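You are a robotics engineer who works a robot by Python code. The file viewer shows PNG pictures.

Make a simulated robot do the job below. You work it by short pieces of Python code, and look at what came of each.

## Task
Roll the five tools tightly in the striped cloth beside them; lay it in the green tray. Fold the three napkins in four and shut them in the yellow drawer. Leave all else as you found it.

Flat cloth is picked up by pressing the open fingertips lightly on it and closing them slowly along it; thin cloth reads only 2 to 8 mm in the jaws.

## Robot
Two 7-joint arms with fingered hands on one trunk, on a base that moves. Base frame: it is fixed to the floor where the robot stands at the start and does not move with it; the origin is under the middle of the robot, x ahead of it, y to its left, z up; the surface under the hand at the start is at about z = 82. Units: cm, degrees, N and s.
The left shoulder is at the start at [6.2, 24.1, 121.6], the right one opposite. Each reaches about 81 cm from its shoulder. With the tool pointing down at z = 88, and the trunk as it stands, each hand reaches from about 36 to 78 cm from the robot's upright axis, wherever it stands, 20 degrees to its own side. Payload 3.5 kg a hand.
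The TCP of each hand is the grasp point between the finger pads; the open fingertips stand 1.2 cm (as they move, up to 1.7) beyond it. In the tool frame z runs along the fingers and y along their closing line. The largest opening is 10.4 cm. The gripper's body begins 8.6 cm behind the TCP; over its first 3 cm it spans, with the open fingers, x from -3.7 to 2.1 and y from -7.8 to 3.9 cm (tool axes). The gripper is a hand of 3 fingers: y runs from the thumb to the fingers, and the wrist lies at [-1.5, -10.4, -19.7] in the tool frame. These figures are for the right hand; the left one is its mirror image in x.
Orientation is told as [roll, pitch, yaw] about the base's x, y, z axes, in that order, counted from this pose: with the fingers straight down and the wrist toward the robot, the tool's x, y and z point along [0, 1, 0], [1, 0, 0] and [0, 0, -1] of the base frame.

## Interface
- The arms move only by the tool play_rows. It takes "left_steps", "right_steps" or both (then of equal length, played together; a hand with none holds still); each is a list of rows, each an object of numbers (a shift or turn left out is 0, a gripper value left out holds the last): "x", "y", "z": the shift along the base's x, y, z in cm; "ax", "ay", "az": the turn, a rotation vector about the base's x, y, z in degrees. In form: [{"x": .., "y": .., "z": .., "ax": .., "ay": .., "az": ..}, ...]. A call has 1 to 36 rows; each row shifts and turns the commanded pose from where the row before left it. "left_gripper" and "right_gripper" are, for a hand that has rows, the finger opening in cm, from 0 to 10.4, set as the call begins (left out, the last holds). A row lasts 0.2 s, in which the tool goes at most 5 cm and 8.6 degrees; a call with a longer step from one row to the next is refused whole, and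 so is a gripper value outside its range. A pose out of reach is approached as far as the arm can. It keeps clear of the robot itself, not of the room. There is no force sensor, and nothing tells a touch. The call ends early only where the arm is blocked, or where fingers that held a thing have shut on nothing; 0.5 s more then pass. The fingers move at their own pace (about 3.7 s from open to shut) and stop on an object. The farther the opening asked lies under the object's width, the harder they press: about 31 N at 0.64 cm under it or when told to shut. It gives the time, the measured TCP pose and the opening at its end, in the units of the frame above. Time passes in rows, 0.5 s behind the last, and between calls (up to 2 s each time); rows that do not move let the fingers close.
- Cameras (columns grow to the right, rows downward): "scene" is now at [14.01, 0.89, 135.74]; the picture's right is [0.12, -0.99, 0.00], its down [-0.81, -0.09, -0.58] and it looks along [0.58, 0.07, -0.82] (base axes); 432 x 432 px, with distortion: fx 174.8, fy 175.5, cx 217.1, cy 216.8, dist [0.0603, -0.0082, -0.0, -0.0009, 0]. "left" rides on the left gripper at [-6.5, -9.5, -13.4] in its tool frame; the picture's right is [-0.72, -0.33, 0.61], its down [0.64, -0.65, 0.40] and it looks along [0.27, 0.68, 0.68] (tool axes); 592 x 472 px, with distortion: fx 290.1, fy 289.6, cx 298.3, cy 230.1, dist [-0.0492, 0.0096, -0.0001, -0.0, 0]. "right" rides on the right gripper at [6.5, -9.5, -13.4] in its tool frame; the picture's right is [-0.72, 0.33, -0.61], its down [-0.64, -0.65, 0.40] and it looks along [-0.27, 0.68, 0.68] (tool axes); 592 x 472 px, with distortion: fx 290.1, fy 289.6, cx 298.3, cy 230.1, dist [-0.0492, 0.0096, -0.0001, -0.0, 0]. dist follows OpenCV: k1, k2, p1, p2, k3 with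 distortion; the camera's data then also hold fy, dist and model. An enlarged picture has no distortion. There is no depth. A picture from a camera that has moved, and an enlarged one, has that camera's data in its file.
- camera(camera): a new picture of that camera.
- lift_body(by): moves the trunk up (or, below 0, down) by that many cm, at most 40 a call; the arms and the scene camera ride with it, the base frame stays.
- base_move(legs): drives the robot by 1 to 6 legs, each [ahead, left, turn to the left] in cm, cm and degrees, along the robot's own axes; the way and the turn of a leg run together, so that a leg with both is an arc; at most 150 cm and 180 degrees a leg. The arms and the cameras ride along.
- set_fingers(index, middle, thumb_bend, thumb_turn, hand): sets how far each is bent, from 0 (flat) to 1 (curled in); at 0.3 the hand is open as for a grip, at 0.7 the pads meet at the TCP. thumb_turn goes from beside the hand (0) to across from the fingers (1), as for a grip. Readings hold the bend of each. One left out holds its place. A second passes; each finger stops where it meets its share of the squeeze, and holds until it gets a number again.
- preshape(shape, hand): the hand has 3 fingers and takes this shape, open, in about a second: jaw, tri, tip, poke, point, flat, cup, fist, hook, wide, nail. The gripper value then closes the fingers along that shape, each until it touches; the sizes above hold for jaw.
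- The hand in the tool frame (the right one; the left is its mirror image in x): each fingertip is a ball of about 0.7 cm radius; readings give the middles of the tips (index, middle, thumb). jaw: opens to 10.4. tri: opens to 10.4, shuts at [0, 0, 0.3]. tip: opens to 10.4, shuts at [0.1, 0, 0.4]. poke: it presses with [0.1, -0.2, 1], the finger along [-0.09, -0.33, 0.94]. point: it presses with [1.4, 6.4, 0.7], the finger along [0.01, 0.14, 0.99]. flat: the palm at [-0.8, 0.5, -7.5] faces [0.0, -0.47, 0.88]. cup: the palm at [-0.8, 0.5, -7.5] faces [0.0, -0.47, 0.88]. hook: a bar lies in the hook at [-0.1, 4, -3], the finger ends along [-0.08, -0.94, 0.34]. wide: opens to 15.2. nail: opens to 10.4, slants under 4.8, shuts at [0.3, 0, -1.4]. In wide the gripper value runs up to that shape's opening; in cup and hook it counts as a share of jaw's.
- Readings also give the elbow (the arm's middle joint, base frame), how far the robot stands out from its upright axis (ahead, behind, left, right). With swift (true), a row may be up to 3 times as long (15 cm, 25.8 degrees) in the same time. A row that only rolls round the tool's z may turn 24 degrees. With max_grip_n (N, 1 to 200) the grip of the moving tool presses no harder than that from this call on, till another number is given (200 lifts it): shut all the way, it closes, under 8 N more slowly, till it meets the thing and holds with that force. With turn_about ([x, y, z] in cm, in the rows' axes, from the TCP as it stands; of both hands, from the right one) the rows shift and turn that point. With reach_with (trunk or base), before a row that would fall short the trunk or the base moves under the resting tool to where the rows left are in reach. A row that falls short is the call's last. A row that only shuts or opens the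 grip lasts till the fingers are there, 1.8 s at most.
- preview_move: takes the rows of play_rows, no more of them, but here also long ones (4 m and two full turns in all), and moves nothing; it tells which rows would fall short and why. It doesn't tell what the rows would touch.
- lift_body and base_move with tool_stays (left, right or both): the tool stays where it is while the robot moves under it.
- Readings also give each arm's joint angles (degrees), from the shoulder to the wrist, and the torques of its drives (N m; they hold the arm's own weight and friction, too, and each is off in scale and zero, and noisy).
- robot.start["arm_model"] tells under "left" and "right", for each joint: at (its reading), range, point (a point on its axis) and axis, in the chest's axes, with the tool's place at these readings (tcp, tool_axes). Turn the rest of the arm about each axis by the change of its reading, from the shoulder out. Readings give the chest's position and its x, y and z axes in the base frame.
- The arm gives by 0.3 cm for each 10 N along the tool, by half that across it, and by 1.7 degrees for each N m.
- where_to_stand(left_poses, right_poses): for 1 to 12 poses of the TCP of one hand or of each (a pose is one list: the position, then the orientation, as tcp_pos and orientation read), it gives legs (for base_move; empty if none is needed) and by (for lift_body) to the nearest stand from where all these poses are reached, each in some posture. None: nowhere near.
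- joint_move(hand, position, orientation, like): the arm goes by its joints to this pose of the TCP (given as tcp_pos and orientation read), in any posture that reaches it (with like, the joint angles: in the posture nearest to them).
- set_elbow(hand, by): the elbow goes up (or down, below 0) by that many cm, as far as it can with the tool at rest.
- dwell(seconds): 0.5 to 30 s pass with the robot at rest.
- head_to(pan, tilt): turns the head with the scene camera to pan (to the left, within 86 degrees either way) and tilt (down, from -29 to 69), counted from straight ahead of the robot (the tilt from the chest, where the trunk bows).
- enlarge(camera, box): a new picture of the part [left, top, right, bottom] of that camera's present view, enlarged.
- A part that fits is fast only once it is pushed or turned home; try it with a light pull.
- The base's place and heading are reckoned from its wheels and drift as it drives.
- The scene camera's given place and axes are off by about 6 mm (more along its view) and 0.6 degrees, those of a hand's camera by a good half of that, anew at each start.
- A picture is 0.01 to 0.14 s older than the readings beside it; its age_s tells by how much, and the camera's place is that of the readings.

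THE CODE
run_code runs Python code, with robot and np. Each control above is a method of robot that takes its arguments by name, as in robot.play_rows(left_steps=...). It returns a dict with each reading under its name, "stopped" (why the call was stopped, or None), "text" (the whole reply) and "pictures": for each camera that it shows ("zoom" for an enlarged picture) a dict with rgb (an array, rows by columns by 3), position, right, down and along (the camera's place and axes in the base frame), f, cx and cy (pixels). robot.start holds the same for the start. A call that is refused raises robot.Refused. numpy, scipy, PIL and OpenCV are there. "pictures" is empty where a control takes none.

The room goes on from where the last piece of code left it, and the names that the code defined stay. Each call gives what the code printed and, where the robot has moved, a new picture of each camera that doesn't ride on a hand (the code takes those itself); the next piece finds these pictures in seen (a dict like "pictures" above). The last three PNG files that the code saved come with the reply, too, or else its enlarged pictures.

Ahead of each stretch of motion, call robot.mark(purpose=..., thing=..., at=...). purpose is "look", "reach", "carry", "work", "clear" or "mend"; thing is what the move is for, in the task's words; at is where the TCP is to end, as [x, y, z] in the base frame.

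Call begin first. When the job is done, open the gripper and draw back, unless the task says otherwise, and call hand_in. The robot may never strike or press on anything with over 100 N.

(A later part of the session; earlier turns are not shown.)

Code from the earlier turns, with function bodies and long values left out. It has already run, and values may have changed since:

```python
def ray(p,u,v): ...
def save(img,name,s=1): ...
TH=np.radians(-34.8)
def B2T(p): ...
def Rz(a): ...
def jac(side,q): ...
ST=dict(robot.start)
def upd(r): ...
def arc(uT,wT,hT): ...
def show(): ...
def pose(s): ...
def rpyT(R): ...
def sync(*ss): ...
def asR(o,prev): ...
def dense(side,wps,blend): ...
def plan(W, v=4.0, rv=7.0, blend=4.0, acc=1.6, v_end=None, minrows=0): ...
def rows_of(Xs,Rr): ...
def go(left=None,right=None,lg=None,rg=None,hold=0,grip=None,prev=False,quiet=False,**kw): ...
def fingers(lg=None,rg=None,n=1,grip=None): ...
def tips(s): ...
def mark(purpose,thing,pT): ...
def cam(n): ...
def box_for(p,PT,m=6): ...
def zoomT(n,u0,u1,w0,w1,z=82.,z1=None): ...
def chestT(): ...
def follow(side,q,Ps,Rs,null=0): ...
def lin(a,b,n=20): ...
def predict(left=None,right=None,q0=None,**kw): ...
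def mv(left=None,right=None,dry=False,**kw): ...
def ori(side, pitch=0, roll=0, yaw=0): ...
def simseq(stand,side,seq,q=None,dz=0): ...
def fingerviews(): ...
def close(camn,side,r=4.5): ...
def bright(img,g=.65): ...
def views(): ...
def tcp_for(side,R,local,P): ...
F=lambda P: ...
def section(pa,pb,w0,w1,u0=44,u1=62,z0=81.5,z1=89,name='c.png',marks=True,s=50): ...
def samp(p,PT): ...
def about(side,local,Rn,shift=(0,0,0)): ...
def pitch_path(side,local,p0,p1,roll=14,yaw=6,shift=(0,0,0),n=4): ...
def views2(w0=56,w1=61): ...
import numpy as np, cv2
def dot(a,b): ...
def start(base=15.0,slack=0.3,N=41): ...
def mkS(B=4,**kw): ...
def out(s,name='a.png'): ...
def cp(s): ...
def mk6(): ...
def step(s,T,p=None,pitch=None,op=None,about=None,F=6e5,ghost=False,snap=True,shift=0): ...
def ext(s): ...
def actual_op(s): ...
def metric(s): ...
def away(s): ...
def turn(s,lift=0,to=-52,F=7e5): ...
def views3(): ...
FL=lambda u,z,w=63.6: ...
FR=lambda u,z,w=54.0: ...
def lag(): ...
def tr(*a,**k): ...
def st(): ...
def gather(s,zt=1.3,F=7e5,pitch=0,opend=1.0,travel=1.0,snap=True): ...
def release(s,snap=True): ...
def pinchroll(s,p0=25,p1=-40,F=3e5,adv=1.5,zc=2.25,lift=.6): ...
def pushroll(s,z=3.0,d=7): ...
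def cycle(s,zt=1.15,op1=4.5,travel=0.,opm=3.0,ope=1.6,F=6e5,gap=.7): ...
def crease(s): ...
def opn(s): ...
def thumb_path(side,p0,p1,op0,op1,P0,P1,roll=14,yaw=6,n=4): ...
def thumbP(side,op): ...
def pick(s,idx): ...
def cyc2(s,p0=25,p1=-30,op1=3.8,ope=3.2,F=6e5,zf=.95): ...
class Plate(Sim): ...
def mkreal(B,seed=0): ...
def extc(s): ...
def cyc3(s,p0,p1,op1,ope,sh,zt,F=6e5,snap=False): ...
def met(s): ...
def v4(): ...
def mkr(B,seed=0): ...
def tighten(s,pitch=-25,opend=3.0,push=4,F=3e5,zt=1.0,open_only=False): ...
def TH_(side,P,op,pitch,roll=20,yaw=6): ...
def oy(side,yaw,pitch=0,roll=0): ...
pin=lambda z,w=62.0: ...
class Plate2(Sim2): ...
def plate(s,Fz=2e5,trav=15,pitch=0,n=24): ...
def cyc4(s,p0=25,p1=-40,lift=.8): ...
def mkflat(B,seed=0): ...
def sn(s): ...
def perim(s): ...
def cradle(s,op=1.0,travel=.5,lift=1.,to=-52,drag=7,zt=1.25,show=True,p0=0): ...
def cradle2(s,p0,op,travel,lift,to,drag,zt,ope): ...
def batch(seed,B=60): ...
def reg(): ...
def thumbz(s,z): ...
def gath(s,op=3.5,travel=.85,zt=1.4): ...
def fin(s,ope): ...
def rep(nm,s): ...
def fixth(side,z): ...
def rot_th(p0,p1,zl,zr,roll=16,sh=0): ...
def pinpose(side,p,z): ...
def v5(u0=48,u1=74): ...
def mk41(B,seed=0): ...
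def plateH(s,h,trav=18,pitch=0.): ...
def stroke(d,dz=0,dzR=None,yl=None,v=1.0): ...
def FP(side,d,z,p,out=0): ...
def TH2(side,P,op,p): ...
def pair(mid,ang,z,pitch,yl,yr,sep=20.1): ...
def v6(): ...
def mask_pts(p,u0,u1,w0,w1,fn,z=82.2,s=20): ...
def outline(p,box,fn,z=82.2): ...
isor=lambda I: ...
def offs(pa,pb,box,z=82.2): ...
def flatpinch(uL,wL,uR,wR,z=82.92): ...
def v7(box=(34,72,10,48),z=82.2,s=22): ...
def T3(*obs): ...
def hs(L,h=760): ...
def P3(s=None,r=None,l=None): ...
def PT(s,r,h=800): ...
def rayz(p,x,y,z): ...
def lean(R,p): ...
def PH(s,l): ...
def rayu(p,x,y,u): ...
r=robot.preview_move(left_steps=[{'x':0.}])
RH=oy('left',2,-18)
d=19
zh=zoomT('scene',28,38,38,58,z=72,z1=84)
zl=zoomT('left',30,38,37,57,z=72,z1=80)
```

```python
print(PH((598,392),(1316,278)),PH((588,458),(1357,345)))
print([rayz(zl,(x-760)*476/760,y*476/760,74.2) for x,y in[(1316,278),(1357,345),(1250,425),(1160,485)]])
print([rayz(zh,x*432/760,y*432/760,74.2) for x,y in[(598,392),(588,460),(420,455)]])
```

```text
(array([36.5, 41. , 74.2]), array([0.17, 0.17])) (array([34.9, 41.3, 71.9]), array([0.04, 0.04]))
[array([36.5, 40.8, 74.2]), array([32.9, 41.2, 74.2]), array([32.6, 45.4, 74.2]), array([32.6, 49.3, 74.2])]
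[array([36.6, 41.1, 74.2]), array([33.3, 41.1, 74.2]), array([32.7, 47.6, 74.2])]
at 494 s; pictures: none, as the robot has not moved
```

```python
mv([((32.9,47.7,73.3),RH)],None,v=1.5,acc=.45,quiet=True)
fingers(lg=0,n=7,grip=30);st()
mark('work','yellow drawer',(11.9,47,73.3))
tr([((28.9,47.56,73.3),RH)],None,v=.8,acc=.3);print(lag())
pl=cam('left');save(bright(pl['rgb'],.85),'a.png',1.4)
```

```text
0.62 4.09 [-0.82, -0.04] [[33.91, 72.53], [33.65, 72.67], [33.03, 72.66]] [[25.58, 93.89], [26.38, 93.91], [21.17, 93.21]] None
t 501.0 stop None | base [-23.1  35.3] 0.7 out [56.0, 24.0, 38.0, 55.0] chest [-18.1  35.5 121.8]
  left [29.05 47.53 72.46] [  0.1 -17.2   2.1] w 0.58 [0.67, 0.7, 0.75, 1.0] elb [-8. 66. 93.] q [ 19.  15. -45.  87. -26. -51.  62.]
  right [23.56 20.17 93.9 ] [ 2.9 -8.  30.7] w 4.09 [0.55, 0.55, 0.53, 1.0] elb [  2. -13. 121.] q [  98.   59. -113.  127.   37.  -41.   65.]
[-0.84, -0.07]
at 501 s; pictures: scene, a.png
```

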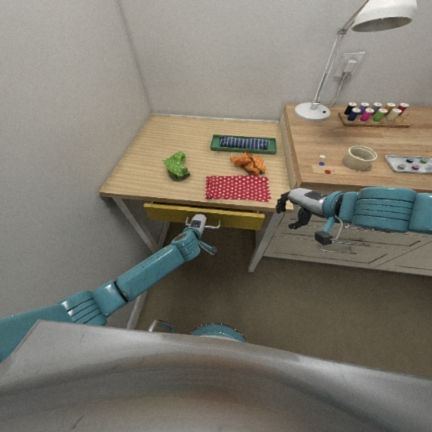

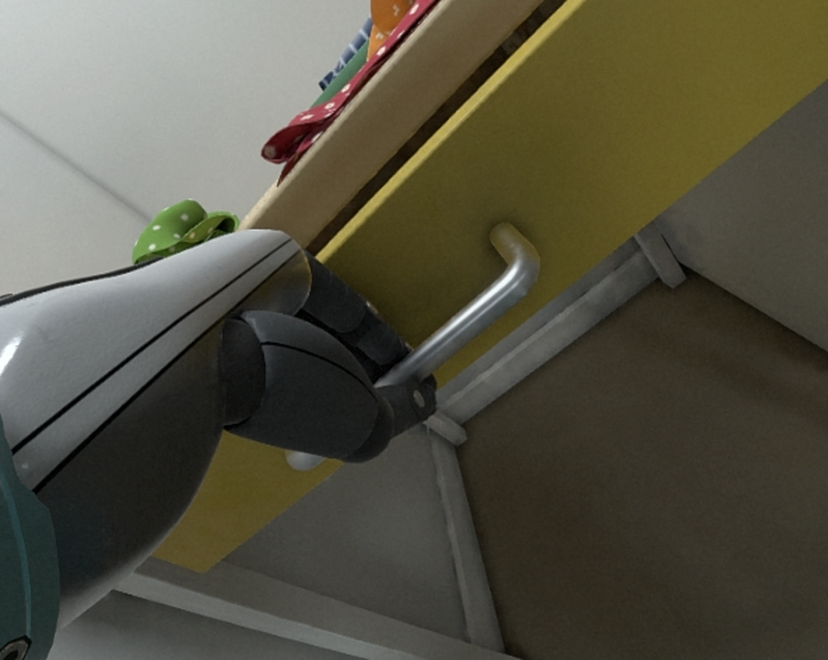

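```python
tr([((26,47.45,72.6),RH),((11.9,47,72.5),RH)],None,v=1.6,acc=.35);print(lag())
pl=cam('left');save(bright(pl['rgb'],.85),'a.png',1.2)
zs=zoomT('scene',8,40,18,78,z=68,z1=82);save(bright(zs['rgb'],.8),'b.png',2)
```

```text
t 504.4 stop None | base [-23.1  35.3] 0.7 out [52.0, 24.0, 41.0, 55.0] chest [-18.2  35.5 121.8]
  left [12.27 47.14 72.35] [ -0.1 -17.9   2.3] w 0.56 [0.66, 0.7, 0.75, 1.0] elb [-21.  69.  93.] q [ -6.  23. -48. 110. -46. -57.  71.]
  right [23.49 20.19 93.92] [ 2.8 -8.  30.7] w 4.09 [0.55, 0.55, 0.53, 1.0] elb [  2. -13. 121.] q [  98.   59. -113.  127.   37.  -41.   65.]
[-0.15, -0.05]
at 504 s; pictures: scene, a.png, b.png
```

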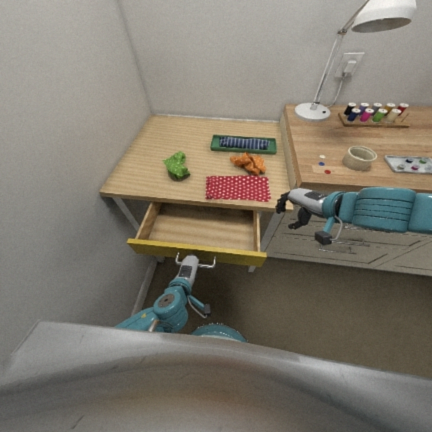

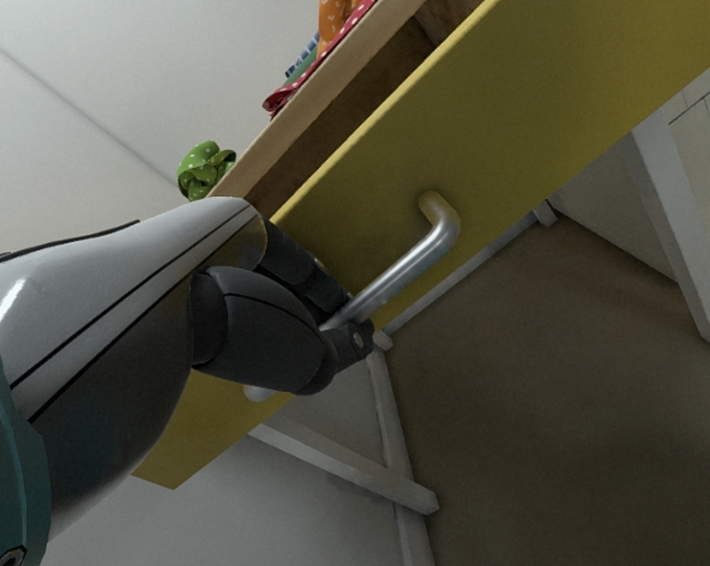

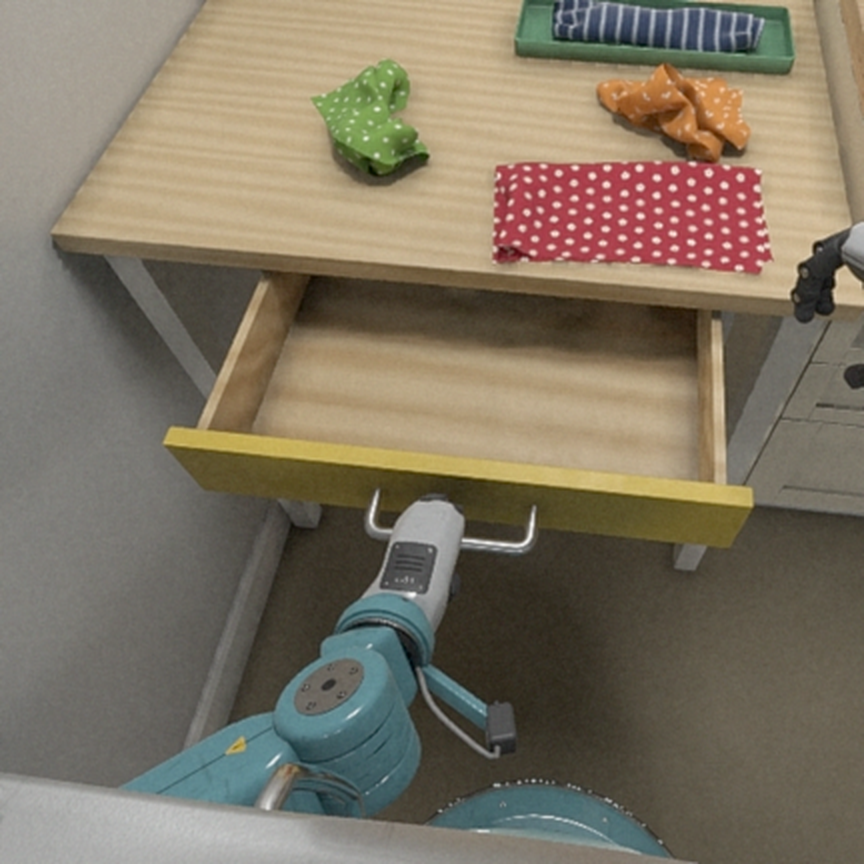

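```python
def rayw(p,x,y,w):
    o=B2T(p['position']);d=Rz(-np.degrees(TH))@ray(p,x,y);return (o+d*(w-o[1])/d[1]).round(1)
print('posts',rayz(zs,377/2,492/2,74.2),rayz(zs,534/2,508/2,74.2))
print('front top outer',rayu(zs,166/2,444/2,15.0),rayu(zs,752/2,505/2,16.7),'bottom',rayu(zs,204/2,490/2,15.0),rayu(zs,732/2,546/2,16.7))
for z in(77.5,78.3):
    print(z,'front inner',rayz(zs,172/2,428/2,z),rayz(zs,752/2,488/2,z),'walls',[rayz(zs,x/2,y/2,z) for x,y in[(212,428),(278,272),(715,483),(711,312)]])
for z in(70.5,71.5,72.5):
    print(z,[rayz(zs,x/2,y/2,z) for x,y in[(253,432),(310,280),(698,480),(697,310)]])
```

```text
posts [16.2 54.6 74.2] [16.6 40.7 74.2]
front top outer [15.  70.3 81.6] [16.7 23.3 80.1] bottom [15.  70.6 72.5] [16.7 23.  70.9]
77.5 front inner [18.4 73.  77.5] [19.4 22.7 77.5] walls [array([18.8, 69.5, 77.5]), array([36.8, 69.8, 77.5]), array([19.4, 25.7, 77.5]), array([37.5, 26.1, 77.5])]
78.3 front inner [18.  72.5 78.3] [19.  22.8 78.3] walls [array([18.4, 69.1, 78.3]), array([36.2, 69.3, 78.3]), array([19. , 25.9, 78.3]), array([36.9, 26.3, 78.3])]
70.5 [array([22.2, 69.3, 70.5]), array([41.6, 69.8, 70.5]), array([22.9, 26. , 70.5]), array([43.1, 26.4, 70.5])]
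71.5 [array([21.7, 68.8, 71.5]), array([40.9, 69.3, 71.5]), array([22.4, 26.2, 71.5]), array([42.3, 26.5, 71.5])]
72.5 [array([21.3, 68.3, 72.5]), array([40.1, 68.8, 72.5]), array([21.9, 26.3, 72.5]), array([41.5, 26.7, 72.5])]
at 504 s; pictures: none, as the robot has not moved
```

```python
tr([((9.9,46.95,72.4),RH)],None,v=.5,acc=.3);print(lag())
```

```text
t 505.9 stop None | base [-23.1  35.3] 0.7 out [52.0, 24.0, 41.0, 55.0] chest [-18.3  35.5 121.8]
  left [10.3  47.08 72.34] [ -0.1 -18.    2.4] w 0.56 [0.66, 0.7, 0.75, 1.0] elb [-23.  69.  94.] q [ -9.  23. -49. 112. -49. -57.  73.]
  right [23.47 20.18 93.94] [ 2.8 -8.  30.7] w 4.09 [0.55, 0.55, 0.53, 1.0] elb [  2. -13. 121.] q [  98.   59. -113.  127.   37.  -41.   65.]
[-0.06, -0.03]
at 506 s; pictures: scene
```

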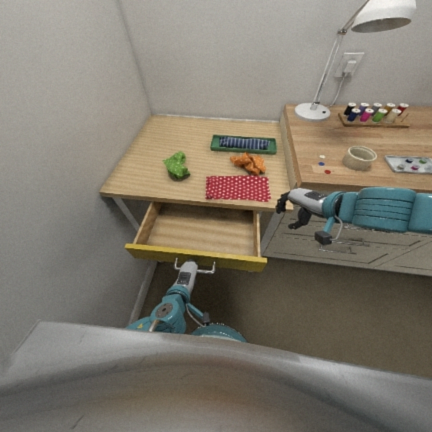

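```python
mark('clear','yellow drawer',(25,41,93))
fingers(lg=3.2,n=6)
sl=[((8.8,47,78),RH),((10,46,86),oy('left',-5,-10)),((18,44,92),oy('left',-45,0)),((25,41,93),oy('left',-85,0))]
sr=[((24.5,21,94),oy('right',35,-6,2)),((27,23,94),oy('right',50,-4,2)),((31,26,94),oy('right',72,-2,1)),((34,29,93),oy('right',94,0,1))]
r=mv(sl,sr,dry=True,v=2.2,rv=8)
if 'every row' in r['text']:
    mv(sl,sr,v=2.2,rv=8,acc=.6,lg=4.8,rg=4.8)
    zs=zoomT('scene',2,20,30,62,z=66,z1=80);save(bright(zs['rgb'],.8),'b.png',2)
```

```text
left q [ 52.  19. -41.  93.  68. -86. -37.] elb end [  5.  68. 103.] max w 71.6 min z 93.0 err 0.0
right q [  92.   20. -100.   57.  128.  -61.  -69.] elb end [ 13.   4. 119.] max w 4.4 min z 118.6 err 0.0
18 rows: every row is in reach
left fingertips at the last pose, as now bent (base frame): [[42.2, 17.7, 92.6], [43.7, 16.8, 92.6], [45.1, 21.5, 92.7]]
right fingertips at the last pose, as now bent (base frame): [[45.3, 7.1, 92.6], [46.8, 6.2, 92.7], [43.0, 2.0, 92.7]]
t 512.8 stop None | base [-23.1  35.3] 0.7 out [64.0, 24.0, 40.0, 39.0] chest [-18.4  35.5 121.8]
  left [24.93 40.87 93.01] [ -0.1  -0.2 -85. ] w 4.7 [0.52, 0.51, 0.53, 1.0] elb [  5.  68. 103.] q [ 52.  19. -41.  93.  68. -86. -37.]
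  right [33.97 29.01 92.99] [ 0.9 -0.4 93.9] w 4.74 [0.52, 0.52, 0.51, 1.0] elb [ 13.   4. 118.] q [ 90.  20. -96.  57. 124. -62. -68.]
at 513 s; pictures: scene, b.png
```

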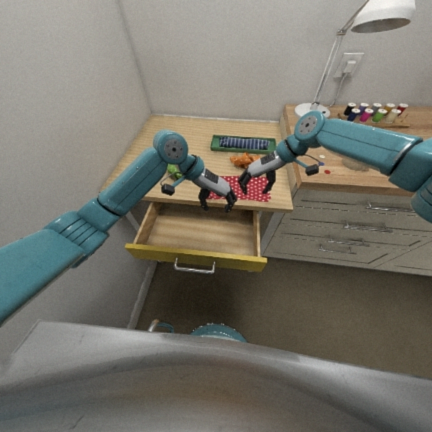

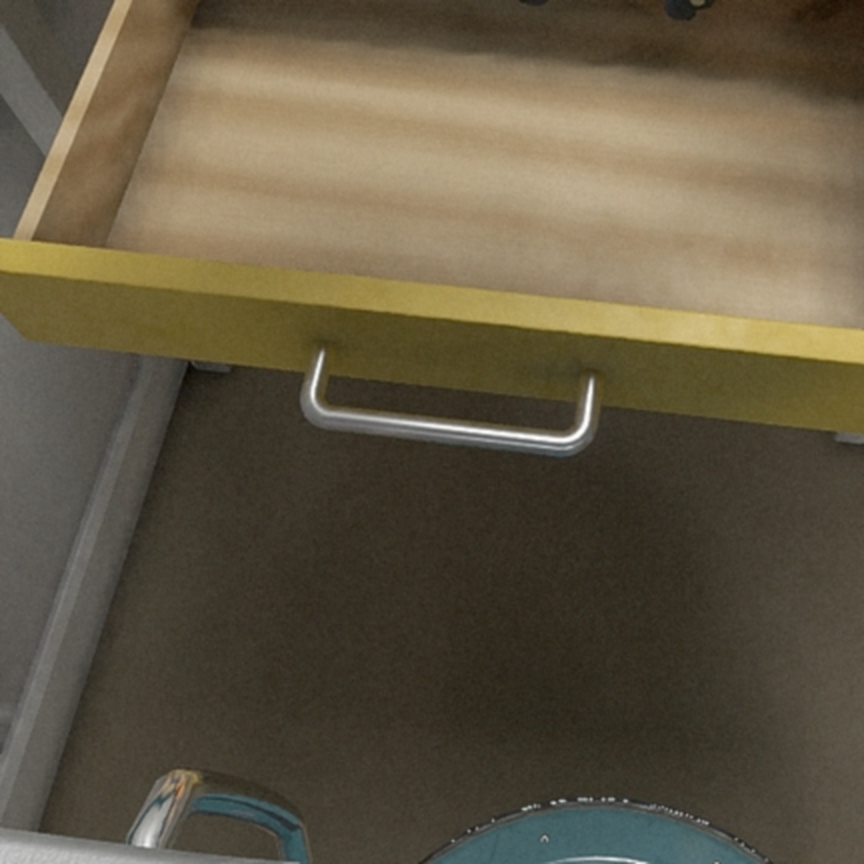

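```python
mark('reach','red napkin',(50,35,83))
upd(robot.base_move(legs=[arc(-7,34.5,1)]));sync();show()
pl,pr,zs=v7((32,60,16,54))
```

```text
t 514.4 stop None | base [-6.7 34.7] 1.1 out [64.0, 24.0, 40.0, 39.0] chest [ -2.4  34.8 121.8]
  left [40.87 40.33 92.97] [ -0.1  -0.2 -84.7] w 4.7 [0.52, 0.51, 0.53, 1.0] elb [ 21.  67. 103.] q [ 52.  19. -41.  94.  68. -86. -37.]
  right [49.94 28.45 92.96] [ 0.9 -0.3 94. ] w 4.74 [0.52, 0.52, 0.51, 1.0] elb [ 29.   3. 118.] q [ 90.  20. -96.  57. 124. -62. -68.]
at 514 s; pictures: scene, c.png, a.png
```

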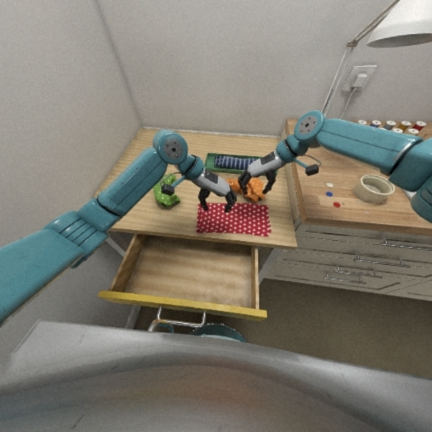

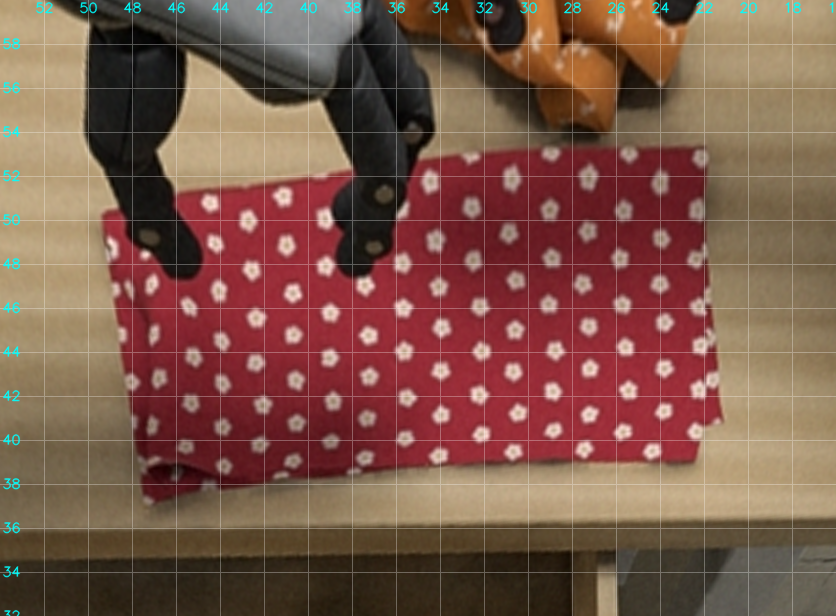

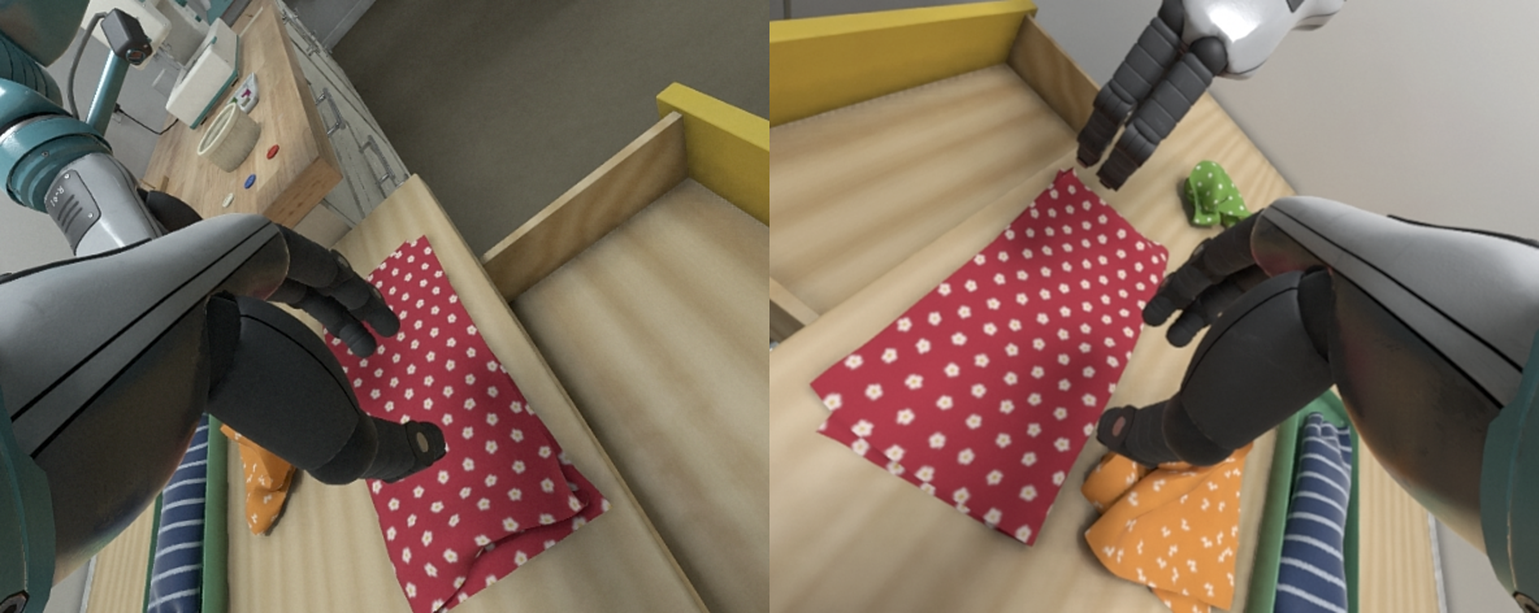

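```python
def HR(x,y,z=82.25): return rayz(pr,(x-769.6)/1.3,y/1.3,z)
def HL(x,y,z=82.25): return rayz(pl,x/1.3,y/1.3,z)
print('R cam',HR(810,385),HR(817,432),HR(1033,546),HR(1168,255),HR(1068,168),'mid edges',HR(985,248),HR(1110,400))
print('L cam',HL(610,508),HL(424,235),HL(403,243),HL(413,611),HL(520,400))
print('drawer L',HL(690,178,71.2),HL(514,303,71.2),HL(682,117,78.3),'R',HR(1005,63,71.2),HR(770,118,71.2))
```

```text
R cam [38.8 22.2 82.2] [40.8 20.8 82.2] [53.1 22.1 82.2] [50.1 49.5 82.2] [37.2 48.1 82.2] mid edges [38.6 35.  82.2] [52.7 32.3 82.2]
L cam [37.4 47.3 82.2] [39.3 21.9 82.2] [41.6 20.8 82.2] [50.9 48.4 82.2] [38.8 40.2 82.2]
drawer L [17.4 26.3 71.2] [36.9 26.8 71.2] [17.1 25.8 78.3] R [16.5 68.6 71.2] [16.1 37.6 71.2]
at 514 s; pictures: none, as the robot has not moved
```

```python
RLm=oy('left',-85.5,-.3,1);RRm=oy('right',94.5,-.3,1)
sl=[((41.2,35.6,87),RLm),((41.25,34.6,84.2),RLm),((41.25,34.6,82.95),RLm)]
sr=[((50.2,34.3,87),RRm),((50.2,35.3,84.2),RRm),((50.2,35.3,82.95),RRm)]
r=mv(sl,sr,dry=True,v=1.6)
if 'every row' in r['text']:
    tr(sl,sr,v=1.6,acc=.45,quiet=True);st();print(tips('left').round(2),tips('right').round(2))
    pl,pr,zs=v7((32,60,16,54))
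```

```text
left q [ 48.  10. -47.  77.  62. -74. -45.] elb end [ 20.  62. 100.] max w 67.4 min z 100.1 err 0.0
right q [ 78.  -2. -95.  24. 125. -62. -82.] elb end [ 28.  15. 112.] max w 15.0 min z 111.7 err 0.0
9 rows: every row is in reach
left fingertips at the last pose, as now bent (base frame): [[51.5, 2.5, 82.6], [53.0, 1.7, 82.6], [55.2, 7.6, 82.6]]
right fingertips at the last pose, as now bent (base frame): [[62.4, 3.3, 82.6], [63.9, 2.5, 82.7], [59.7, -2.4, 82.7]]
4.75 4.8 [0.33, 0.28] [[40.91, 82.91], [42.56, 82.82], [41.09, 82.98]] [[49.38, 82.91], [51.05, 82.87], [50.41, 82.95]] None
[[40.91 31.42 82.91]
 [42.56 31.56 82.82]
 [41.09 37.82 82.98]] [[49.38 38.41 82.91]
 [51.05 38.57 82.87]
 [50.41 32.05 82.95]]
at 517 s; pictures: scene, c.png, a.png
```

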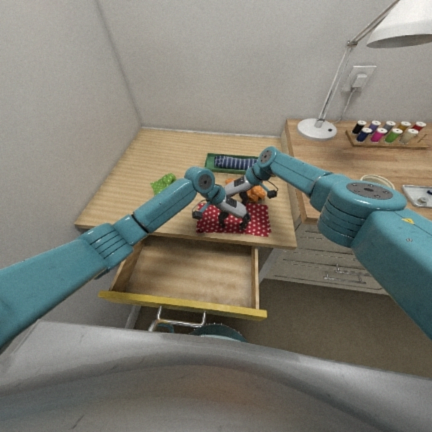

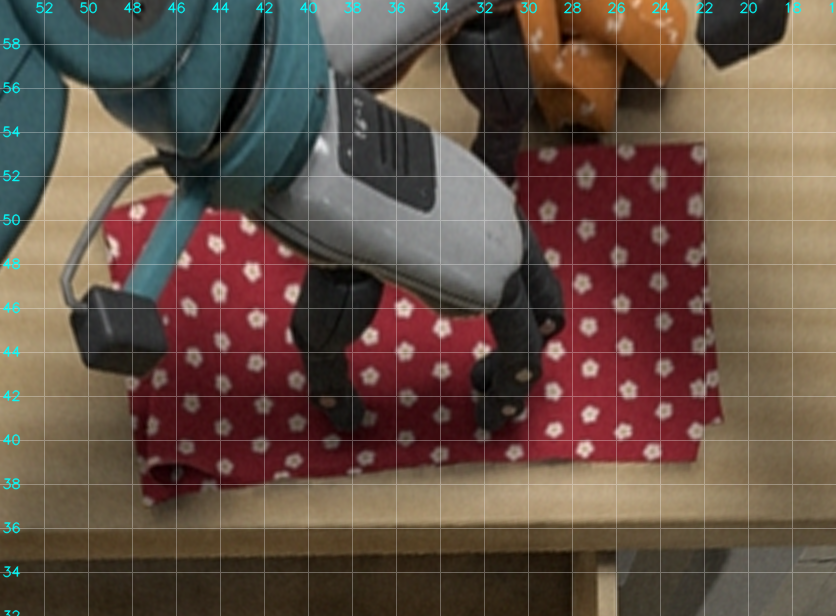

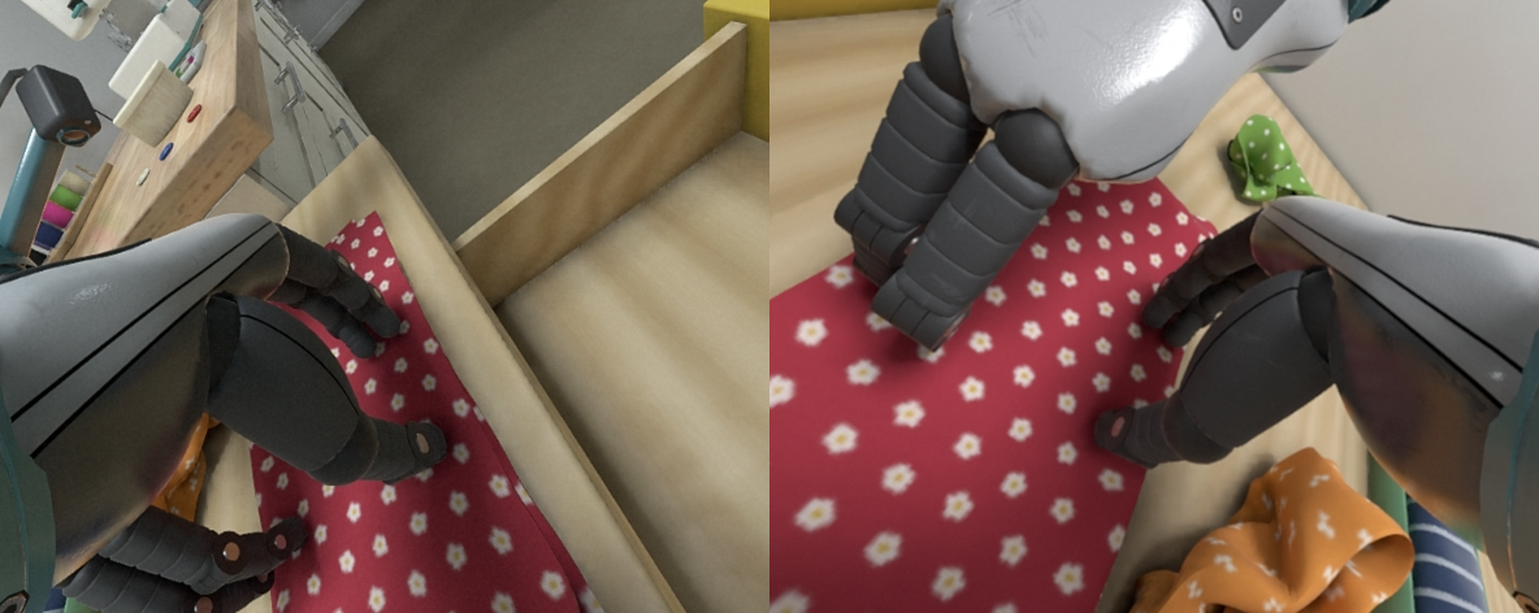

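```python
mark('work','red napkin',(50.2,35.3,83))
fingers(lg=0,rg=0,n=12,grip=7);st()
pl,pr,zs=v7((32,60,16,54))
```

```text
0.0 0.0 [0.45, 0.4] [[40.62, 83.0], [42.46, 82.94], [41.34, 83.0]] [[49.56, 82.95], [51.36, 82.83], [50.18, 82.98]] None
at 522 s; pictures: scene, c.png, a.png
```

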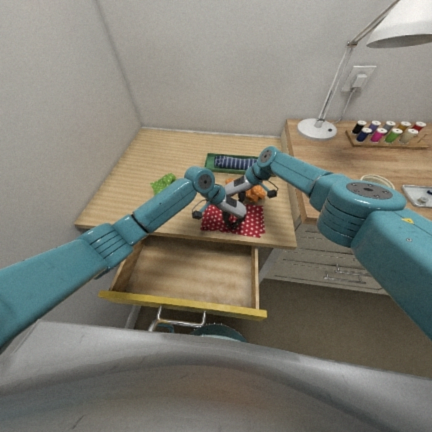

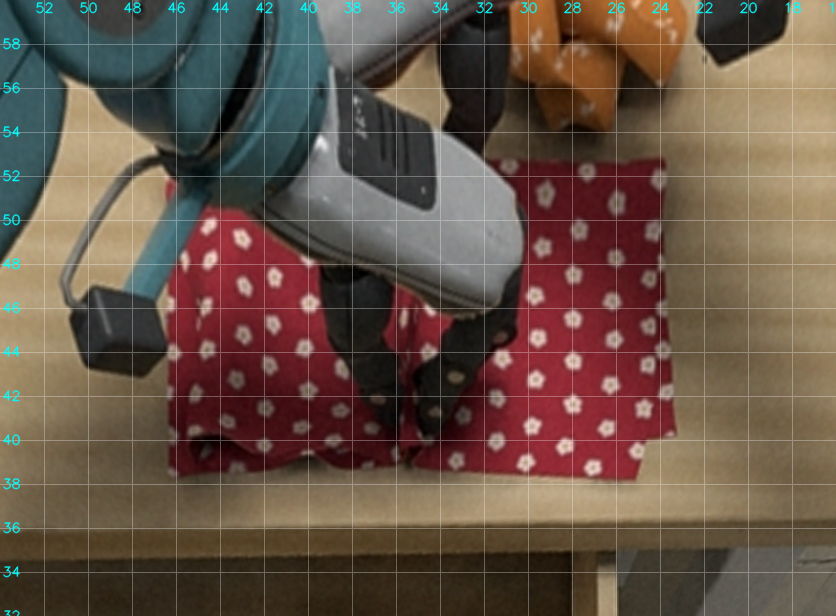

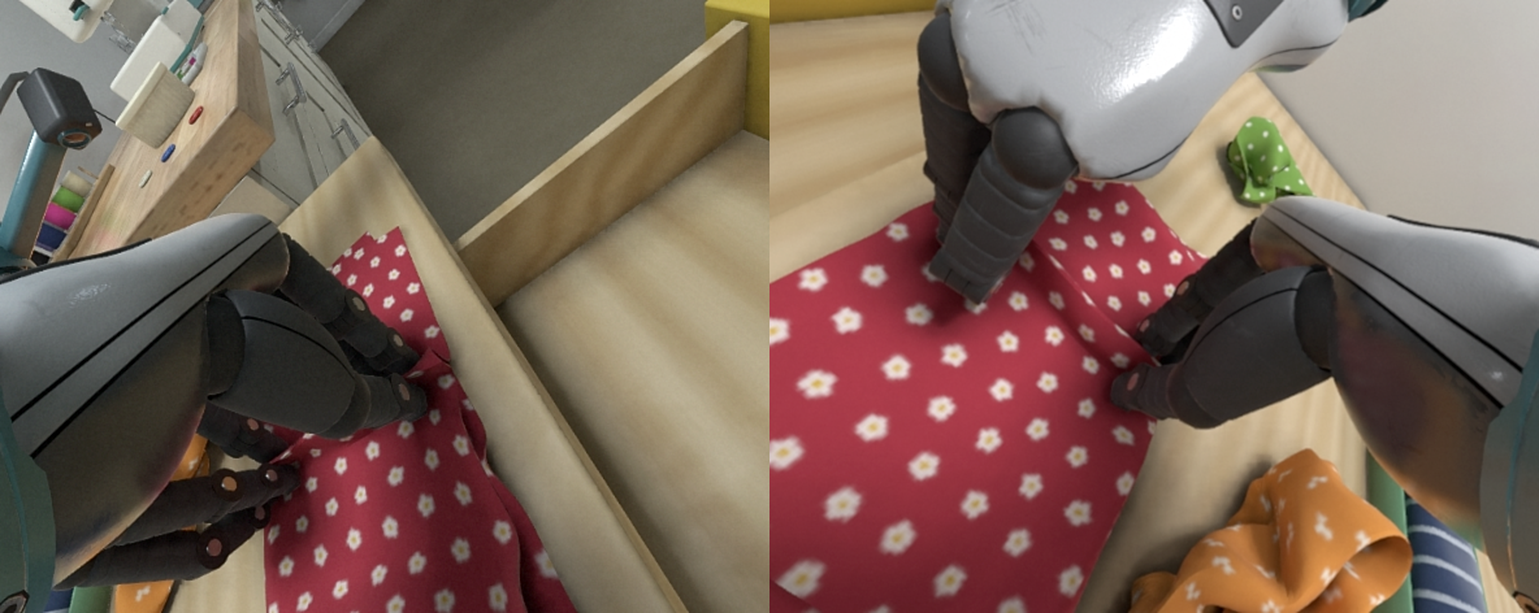

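```python
sl=[((41.2,34.6,90),None),((39.5,34.3,98.5),None)];sr=[((50.2,35.3,90),None),((48.55,35.0,98.5),None)]
mark('carry','red napkin',(48.5,35,98.5))
mv(sl,sr,v=1.4,acc=.4,grip=10,lg=0,rg=0,hold=2)
pl=cam('left');pr=cam('right');zs=zoomT('scene',34,52,26,44,z=82,z1=100)
save(np.hstack([bright(pl['rgb'],.85),bright(pr['rgb'],.85)]),'a.png',1.3);save(bright(zs['rgb'],.8),'b.png',2)
```

```text
t 525.9 stop None | base [-6.6 34.7] 1.1 out [63.0, 24.0, 36.0, 36.0] chest [ -2.4  34.8 121.8]
  left [39.57 34.3  98.5 ] [ -1.   -0.2 -85.6] w 0.0 [0.7, 0.71, 0.7, 1.0] elb [ 24.  64. 106.] q [ 61.  13. -46.  94.  70. -88. -26.]
  right [48.55 35.01 98.55] [ 1.  -0.4 94.5] w 0.0 [0.7, 0.71, 0.68, 1.0] elb [ 30.   7. 121.] q [ 96.  14. -96.  60. 124. -62. -57.]
at 526 s; pictures: scene, a.png, b.png
```

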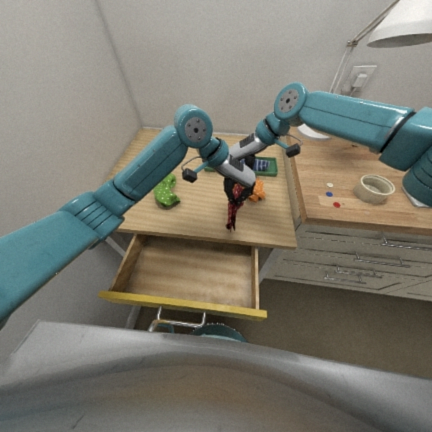

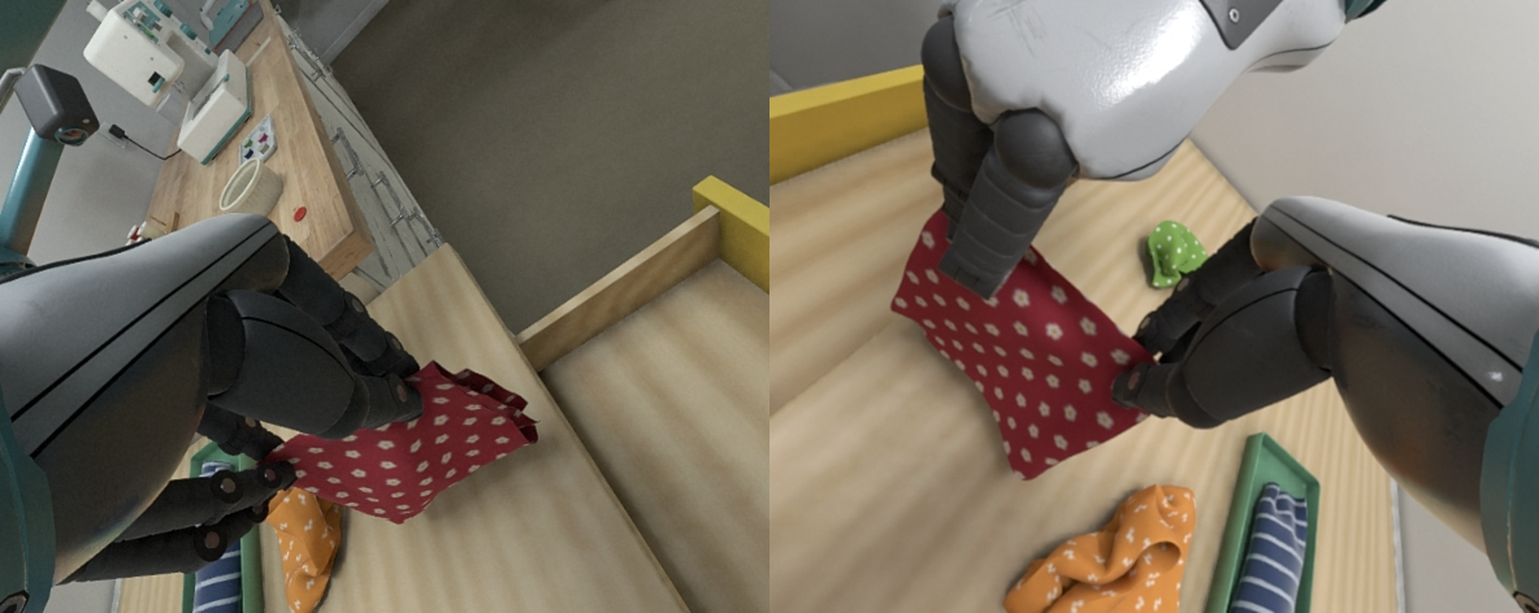

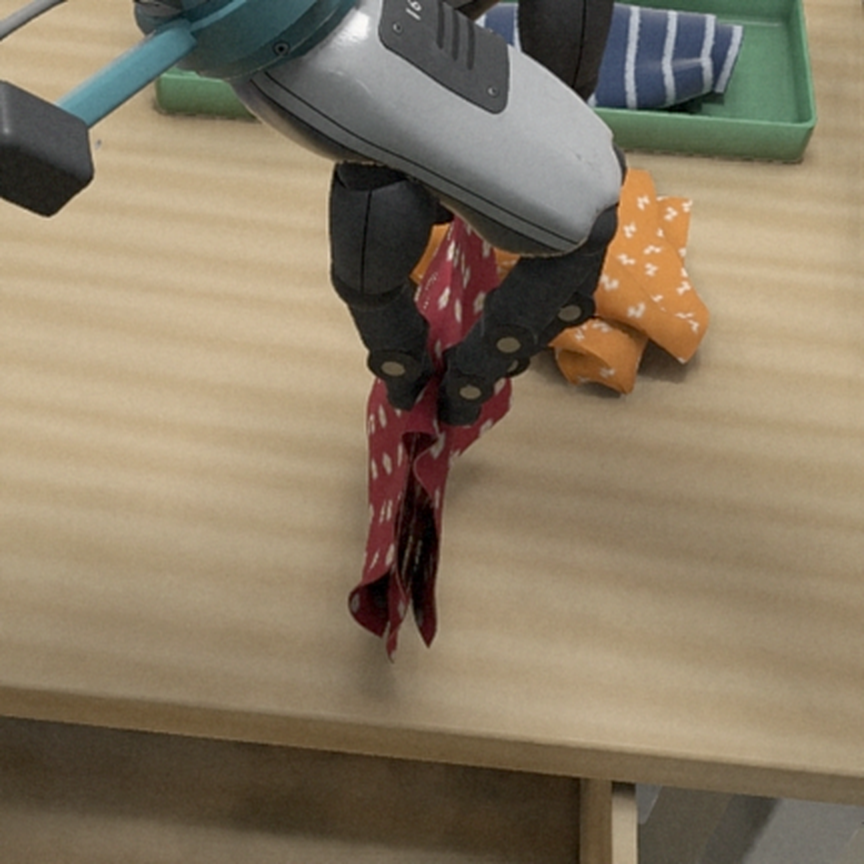

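```python
print(T3((zs,391/2,660/2),(pl,537/1.3,440/1.3)),T3((zs,431/2,646/2),(pr,(891-769.6)/1.3,307/1.3)),T3((zs,510/2,400/2),(pr,(1028-769.6)/1.3,480/1.3)))
def pairpath(path,uc=26,sep=9.02,ang=2.0,pit=None):
    sl=[];sr=[]
    for i,(w,z) in enumerate(path):
        u=uc-(w-35)*.035;d=np.array([np.cos(np.radians(ang)),np.sin(np.radians(ang))])*sep/2;p=0 if pit is None else pit[i]
        sl.append(((u-d[0],w-d[1],z),oy('left',-90+ang,-p,0)));sr.append(((u+d[0],w+d[1],z),oy('right',90+ang,p,0)))
    return sl,sr
sl,sr=pairpath([(30,95),(28.8,88),(29,84.6),(32.3,83.6),(36.3,80.5),(39.8,76.2),(41.6,73.2)])
mv(sl,sr,dry=True,v=1.5)
```

```text
(array([38.7, 35.4, 82.8]), array([0.04, 0.04])) (array([36.6, 34.2, 87.5]), array([0.02, 0.02])) (array([50. , 31.8, 85.6]), array([0.05, 0.05]))
left q [ 26.  38. -65. 111.  52. -52. -33.] elb end [ 8. 76. 98.] max w 75.6 min z 96.5 err 0.0
right q [  75.    9. -118.   81.   81.  -21.  -17.] elb end [ 27.   9. 109.] max w 8.9 min z 108.9 err 0.0
31 rows: every row is in reach
left fingertips at the last pose, as now bent (base frame): [[40.6, 22.0, 72.8], [41.9, 21.2, 72.8], [41.9, 22.7, 72.8]]
right fingertips at the last pose, as now bent (base frame): [[48.3, 17.6, 72.8], [49.7, 16.5, 72.7], [47.9, 16.0, 72.8]]
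at 526 s; pictures: scene
```

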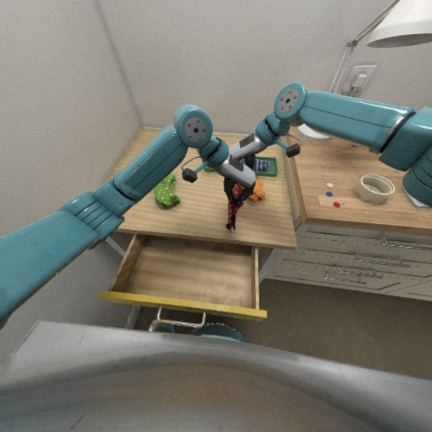

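```python
a,b=pairpath([(32,98)],uc=31,ang=3);sl,sr=pairpath([(30.6,94),(30.4,85.6)])
sl=a+sl;sr=b+sr
r=mv(sl,sr,dry=True,v=1.8)
if 'every row' in r['text']:
    mark('carry','red napkin',(30.5,42,73.2))
    mv(sl,sr,v=1.8,acc=.4,hold=2)
    pl=cam('left');pr=cam('right');zs=zoomT('scene',16,36,24,42,z=71,z1=86)
    save(np.hstack([bright(pl['rgb'],.75),bright(pr['rgb'],.75)]),'a.png',1.3);save(bright(zs['rgb'],.8),'b.png',2)
```

```text
left q [ 37.  18. -65. 120.  45. -76. -11.] elb end [15. 66. 97.] max w 66.1 min z 96.7 err 0.0
right q [  93.   35. -118.  111.   88.  -27.  -19.] elb end [ 26.  -4. 118.] max w 6.6 min z 118.5 err 0.0
17 rows: every row is in reach
left fingertips at the last pose, as now bent (base frame): [[34.5, 12.6, 85.2], [35.9, 11.7, 85.2], [35.8, 13.3, 85.2]]
right fingertips at the last pose, as now bent (base frame): [[42.3, 8.2, 85.2], [43.6, 7.1, 85.1], [41.8, 6.6, 85.2]]
t 531.0 stop None | base [-6.6 34.7] 1.1 out [43.0, 24.0, 38.0, 46.0] chest [ -2.4  34.8 121.8]
  left [21.68 30.23 85.61] [  0.   -0.2 -88.1] w 0.0 [0.7, 0.71, 0.7, 1.0] elb [15. 66. 97.] q [ 37.  18. -65. 120.  45. -76. -11.]
  right [30.62 30.59 85.65] [-0.1  0.1 91.9] w 0.0 [0.71, 0.71, 0.68, 1.0] elb [ 26.  -4. 118.] q [  93.   34. -118.  112.   87.  -28.  -18.]
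at 531 s; pictures: scene, a.png, b.png
```

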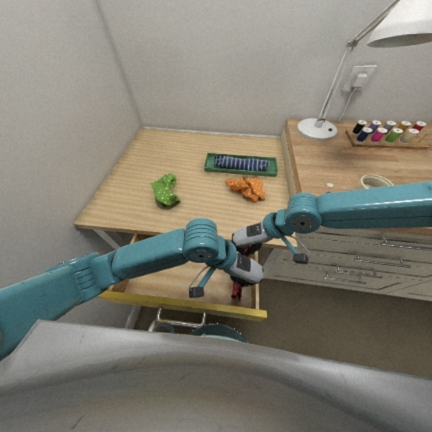

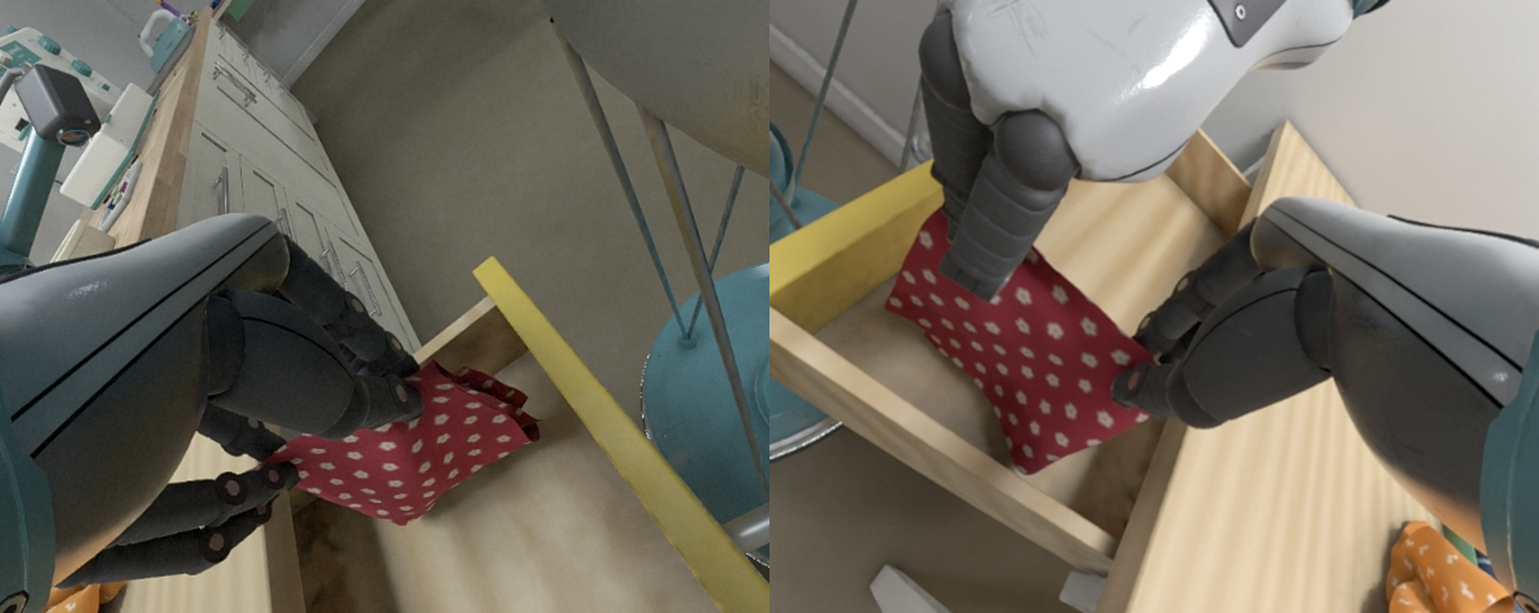

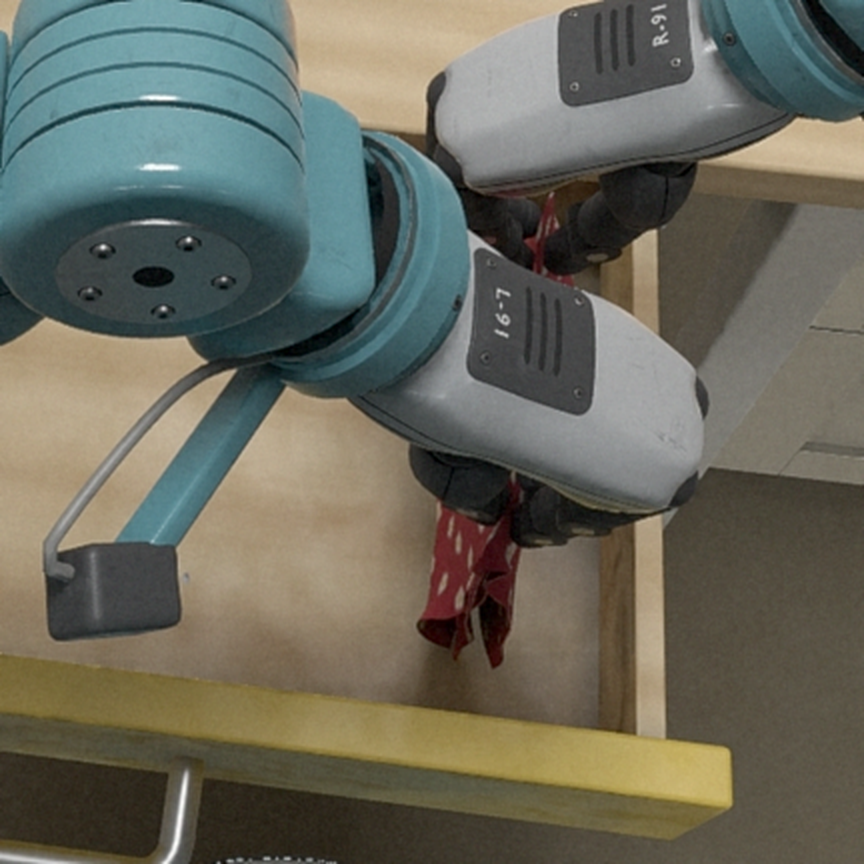

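```python
sl,sr=pairpath([(30.8,84.4),(34.6,83.7),(38.4,80.8),(41.7,76.5),(43.4,73.3)],pit=[0,2,6,10,12])
r=mv(sl,sr,dry=True,v=1.2)
if 'every row' in r['text']:
    mv(sl,sr,v=1.2,acc=.35,hold=2)
    pl=cam('left');pr=cam('right');zs=zoomT('scene',16,36,24,48,z=71,z1=76)
    save(np.hstack([bright(pl['rgb'],.75),bright(pr['rgb'],.75)]),'a.png',1.3);save(bright(zs['rgb'],.8),'b.png',2)
```

```text
left q [ 22.  45. -62. 108.  75. -38. -55.] elb end [  6.  79. 100.] max w 78.6 min z 96.6 err 0.0
right q [  77.   -1. -120.   75.   80.  -33.   -8.] elb end [ 28.  15. 110.] max w 14.5 min z 110.2 err 0.0
17 rows: every row is in reach
left fingertips at the last pose, as now bent (base frame): [[41.5, 23.5, 73.0], [42.8, 22.6, 73.0], [42.8, 24.1, 72.7]]
right fingertips at the last pose, as now bent (base frame): [[49.2, 19.1, 72.9], [50.6, 18.0, 72.8], [48.8, 17.5, 73.2]]
t 535.6 stop None | base [-6.6 34.7] 1.1 out [43.0, 24.0, 51.0, 30.0] chest [ -2.4  34.8 121.8]
  left [21.22 43.18 73.36] [ -0.2 -11.8 -87.9] w 0.0 [0.7, 0.71, 0.7, 1.0] elb [  6.  78. 100.] q [ 22.  45. -62. 108.  74. -39. -55.]
  right [30.15 43.6  73.34] [ 0.1 11.7 92. ] w 0.0 [0.71, 0.71, 0.68, 1.0] elb [ 28.  14. 109.] q [  75.   -0. -117.   75.   78.  -35.   -9.]
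at 536 s; pictures: scene, a.png, b.png
```

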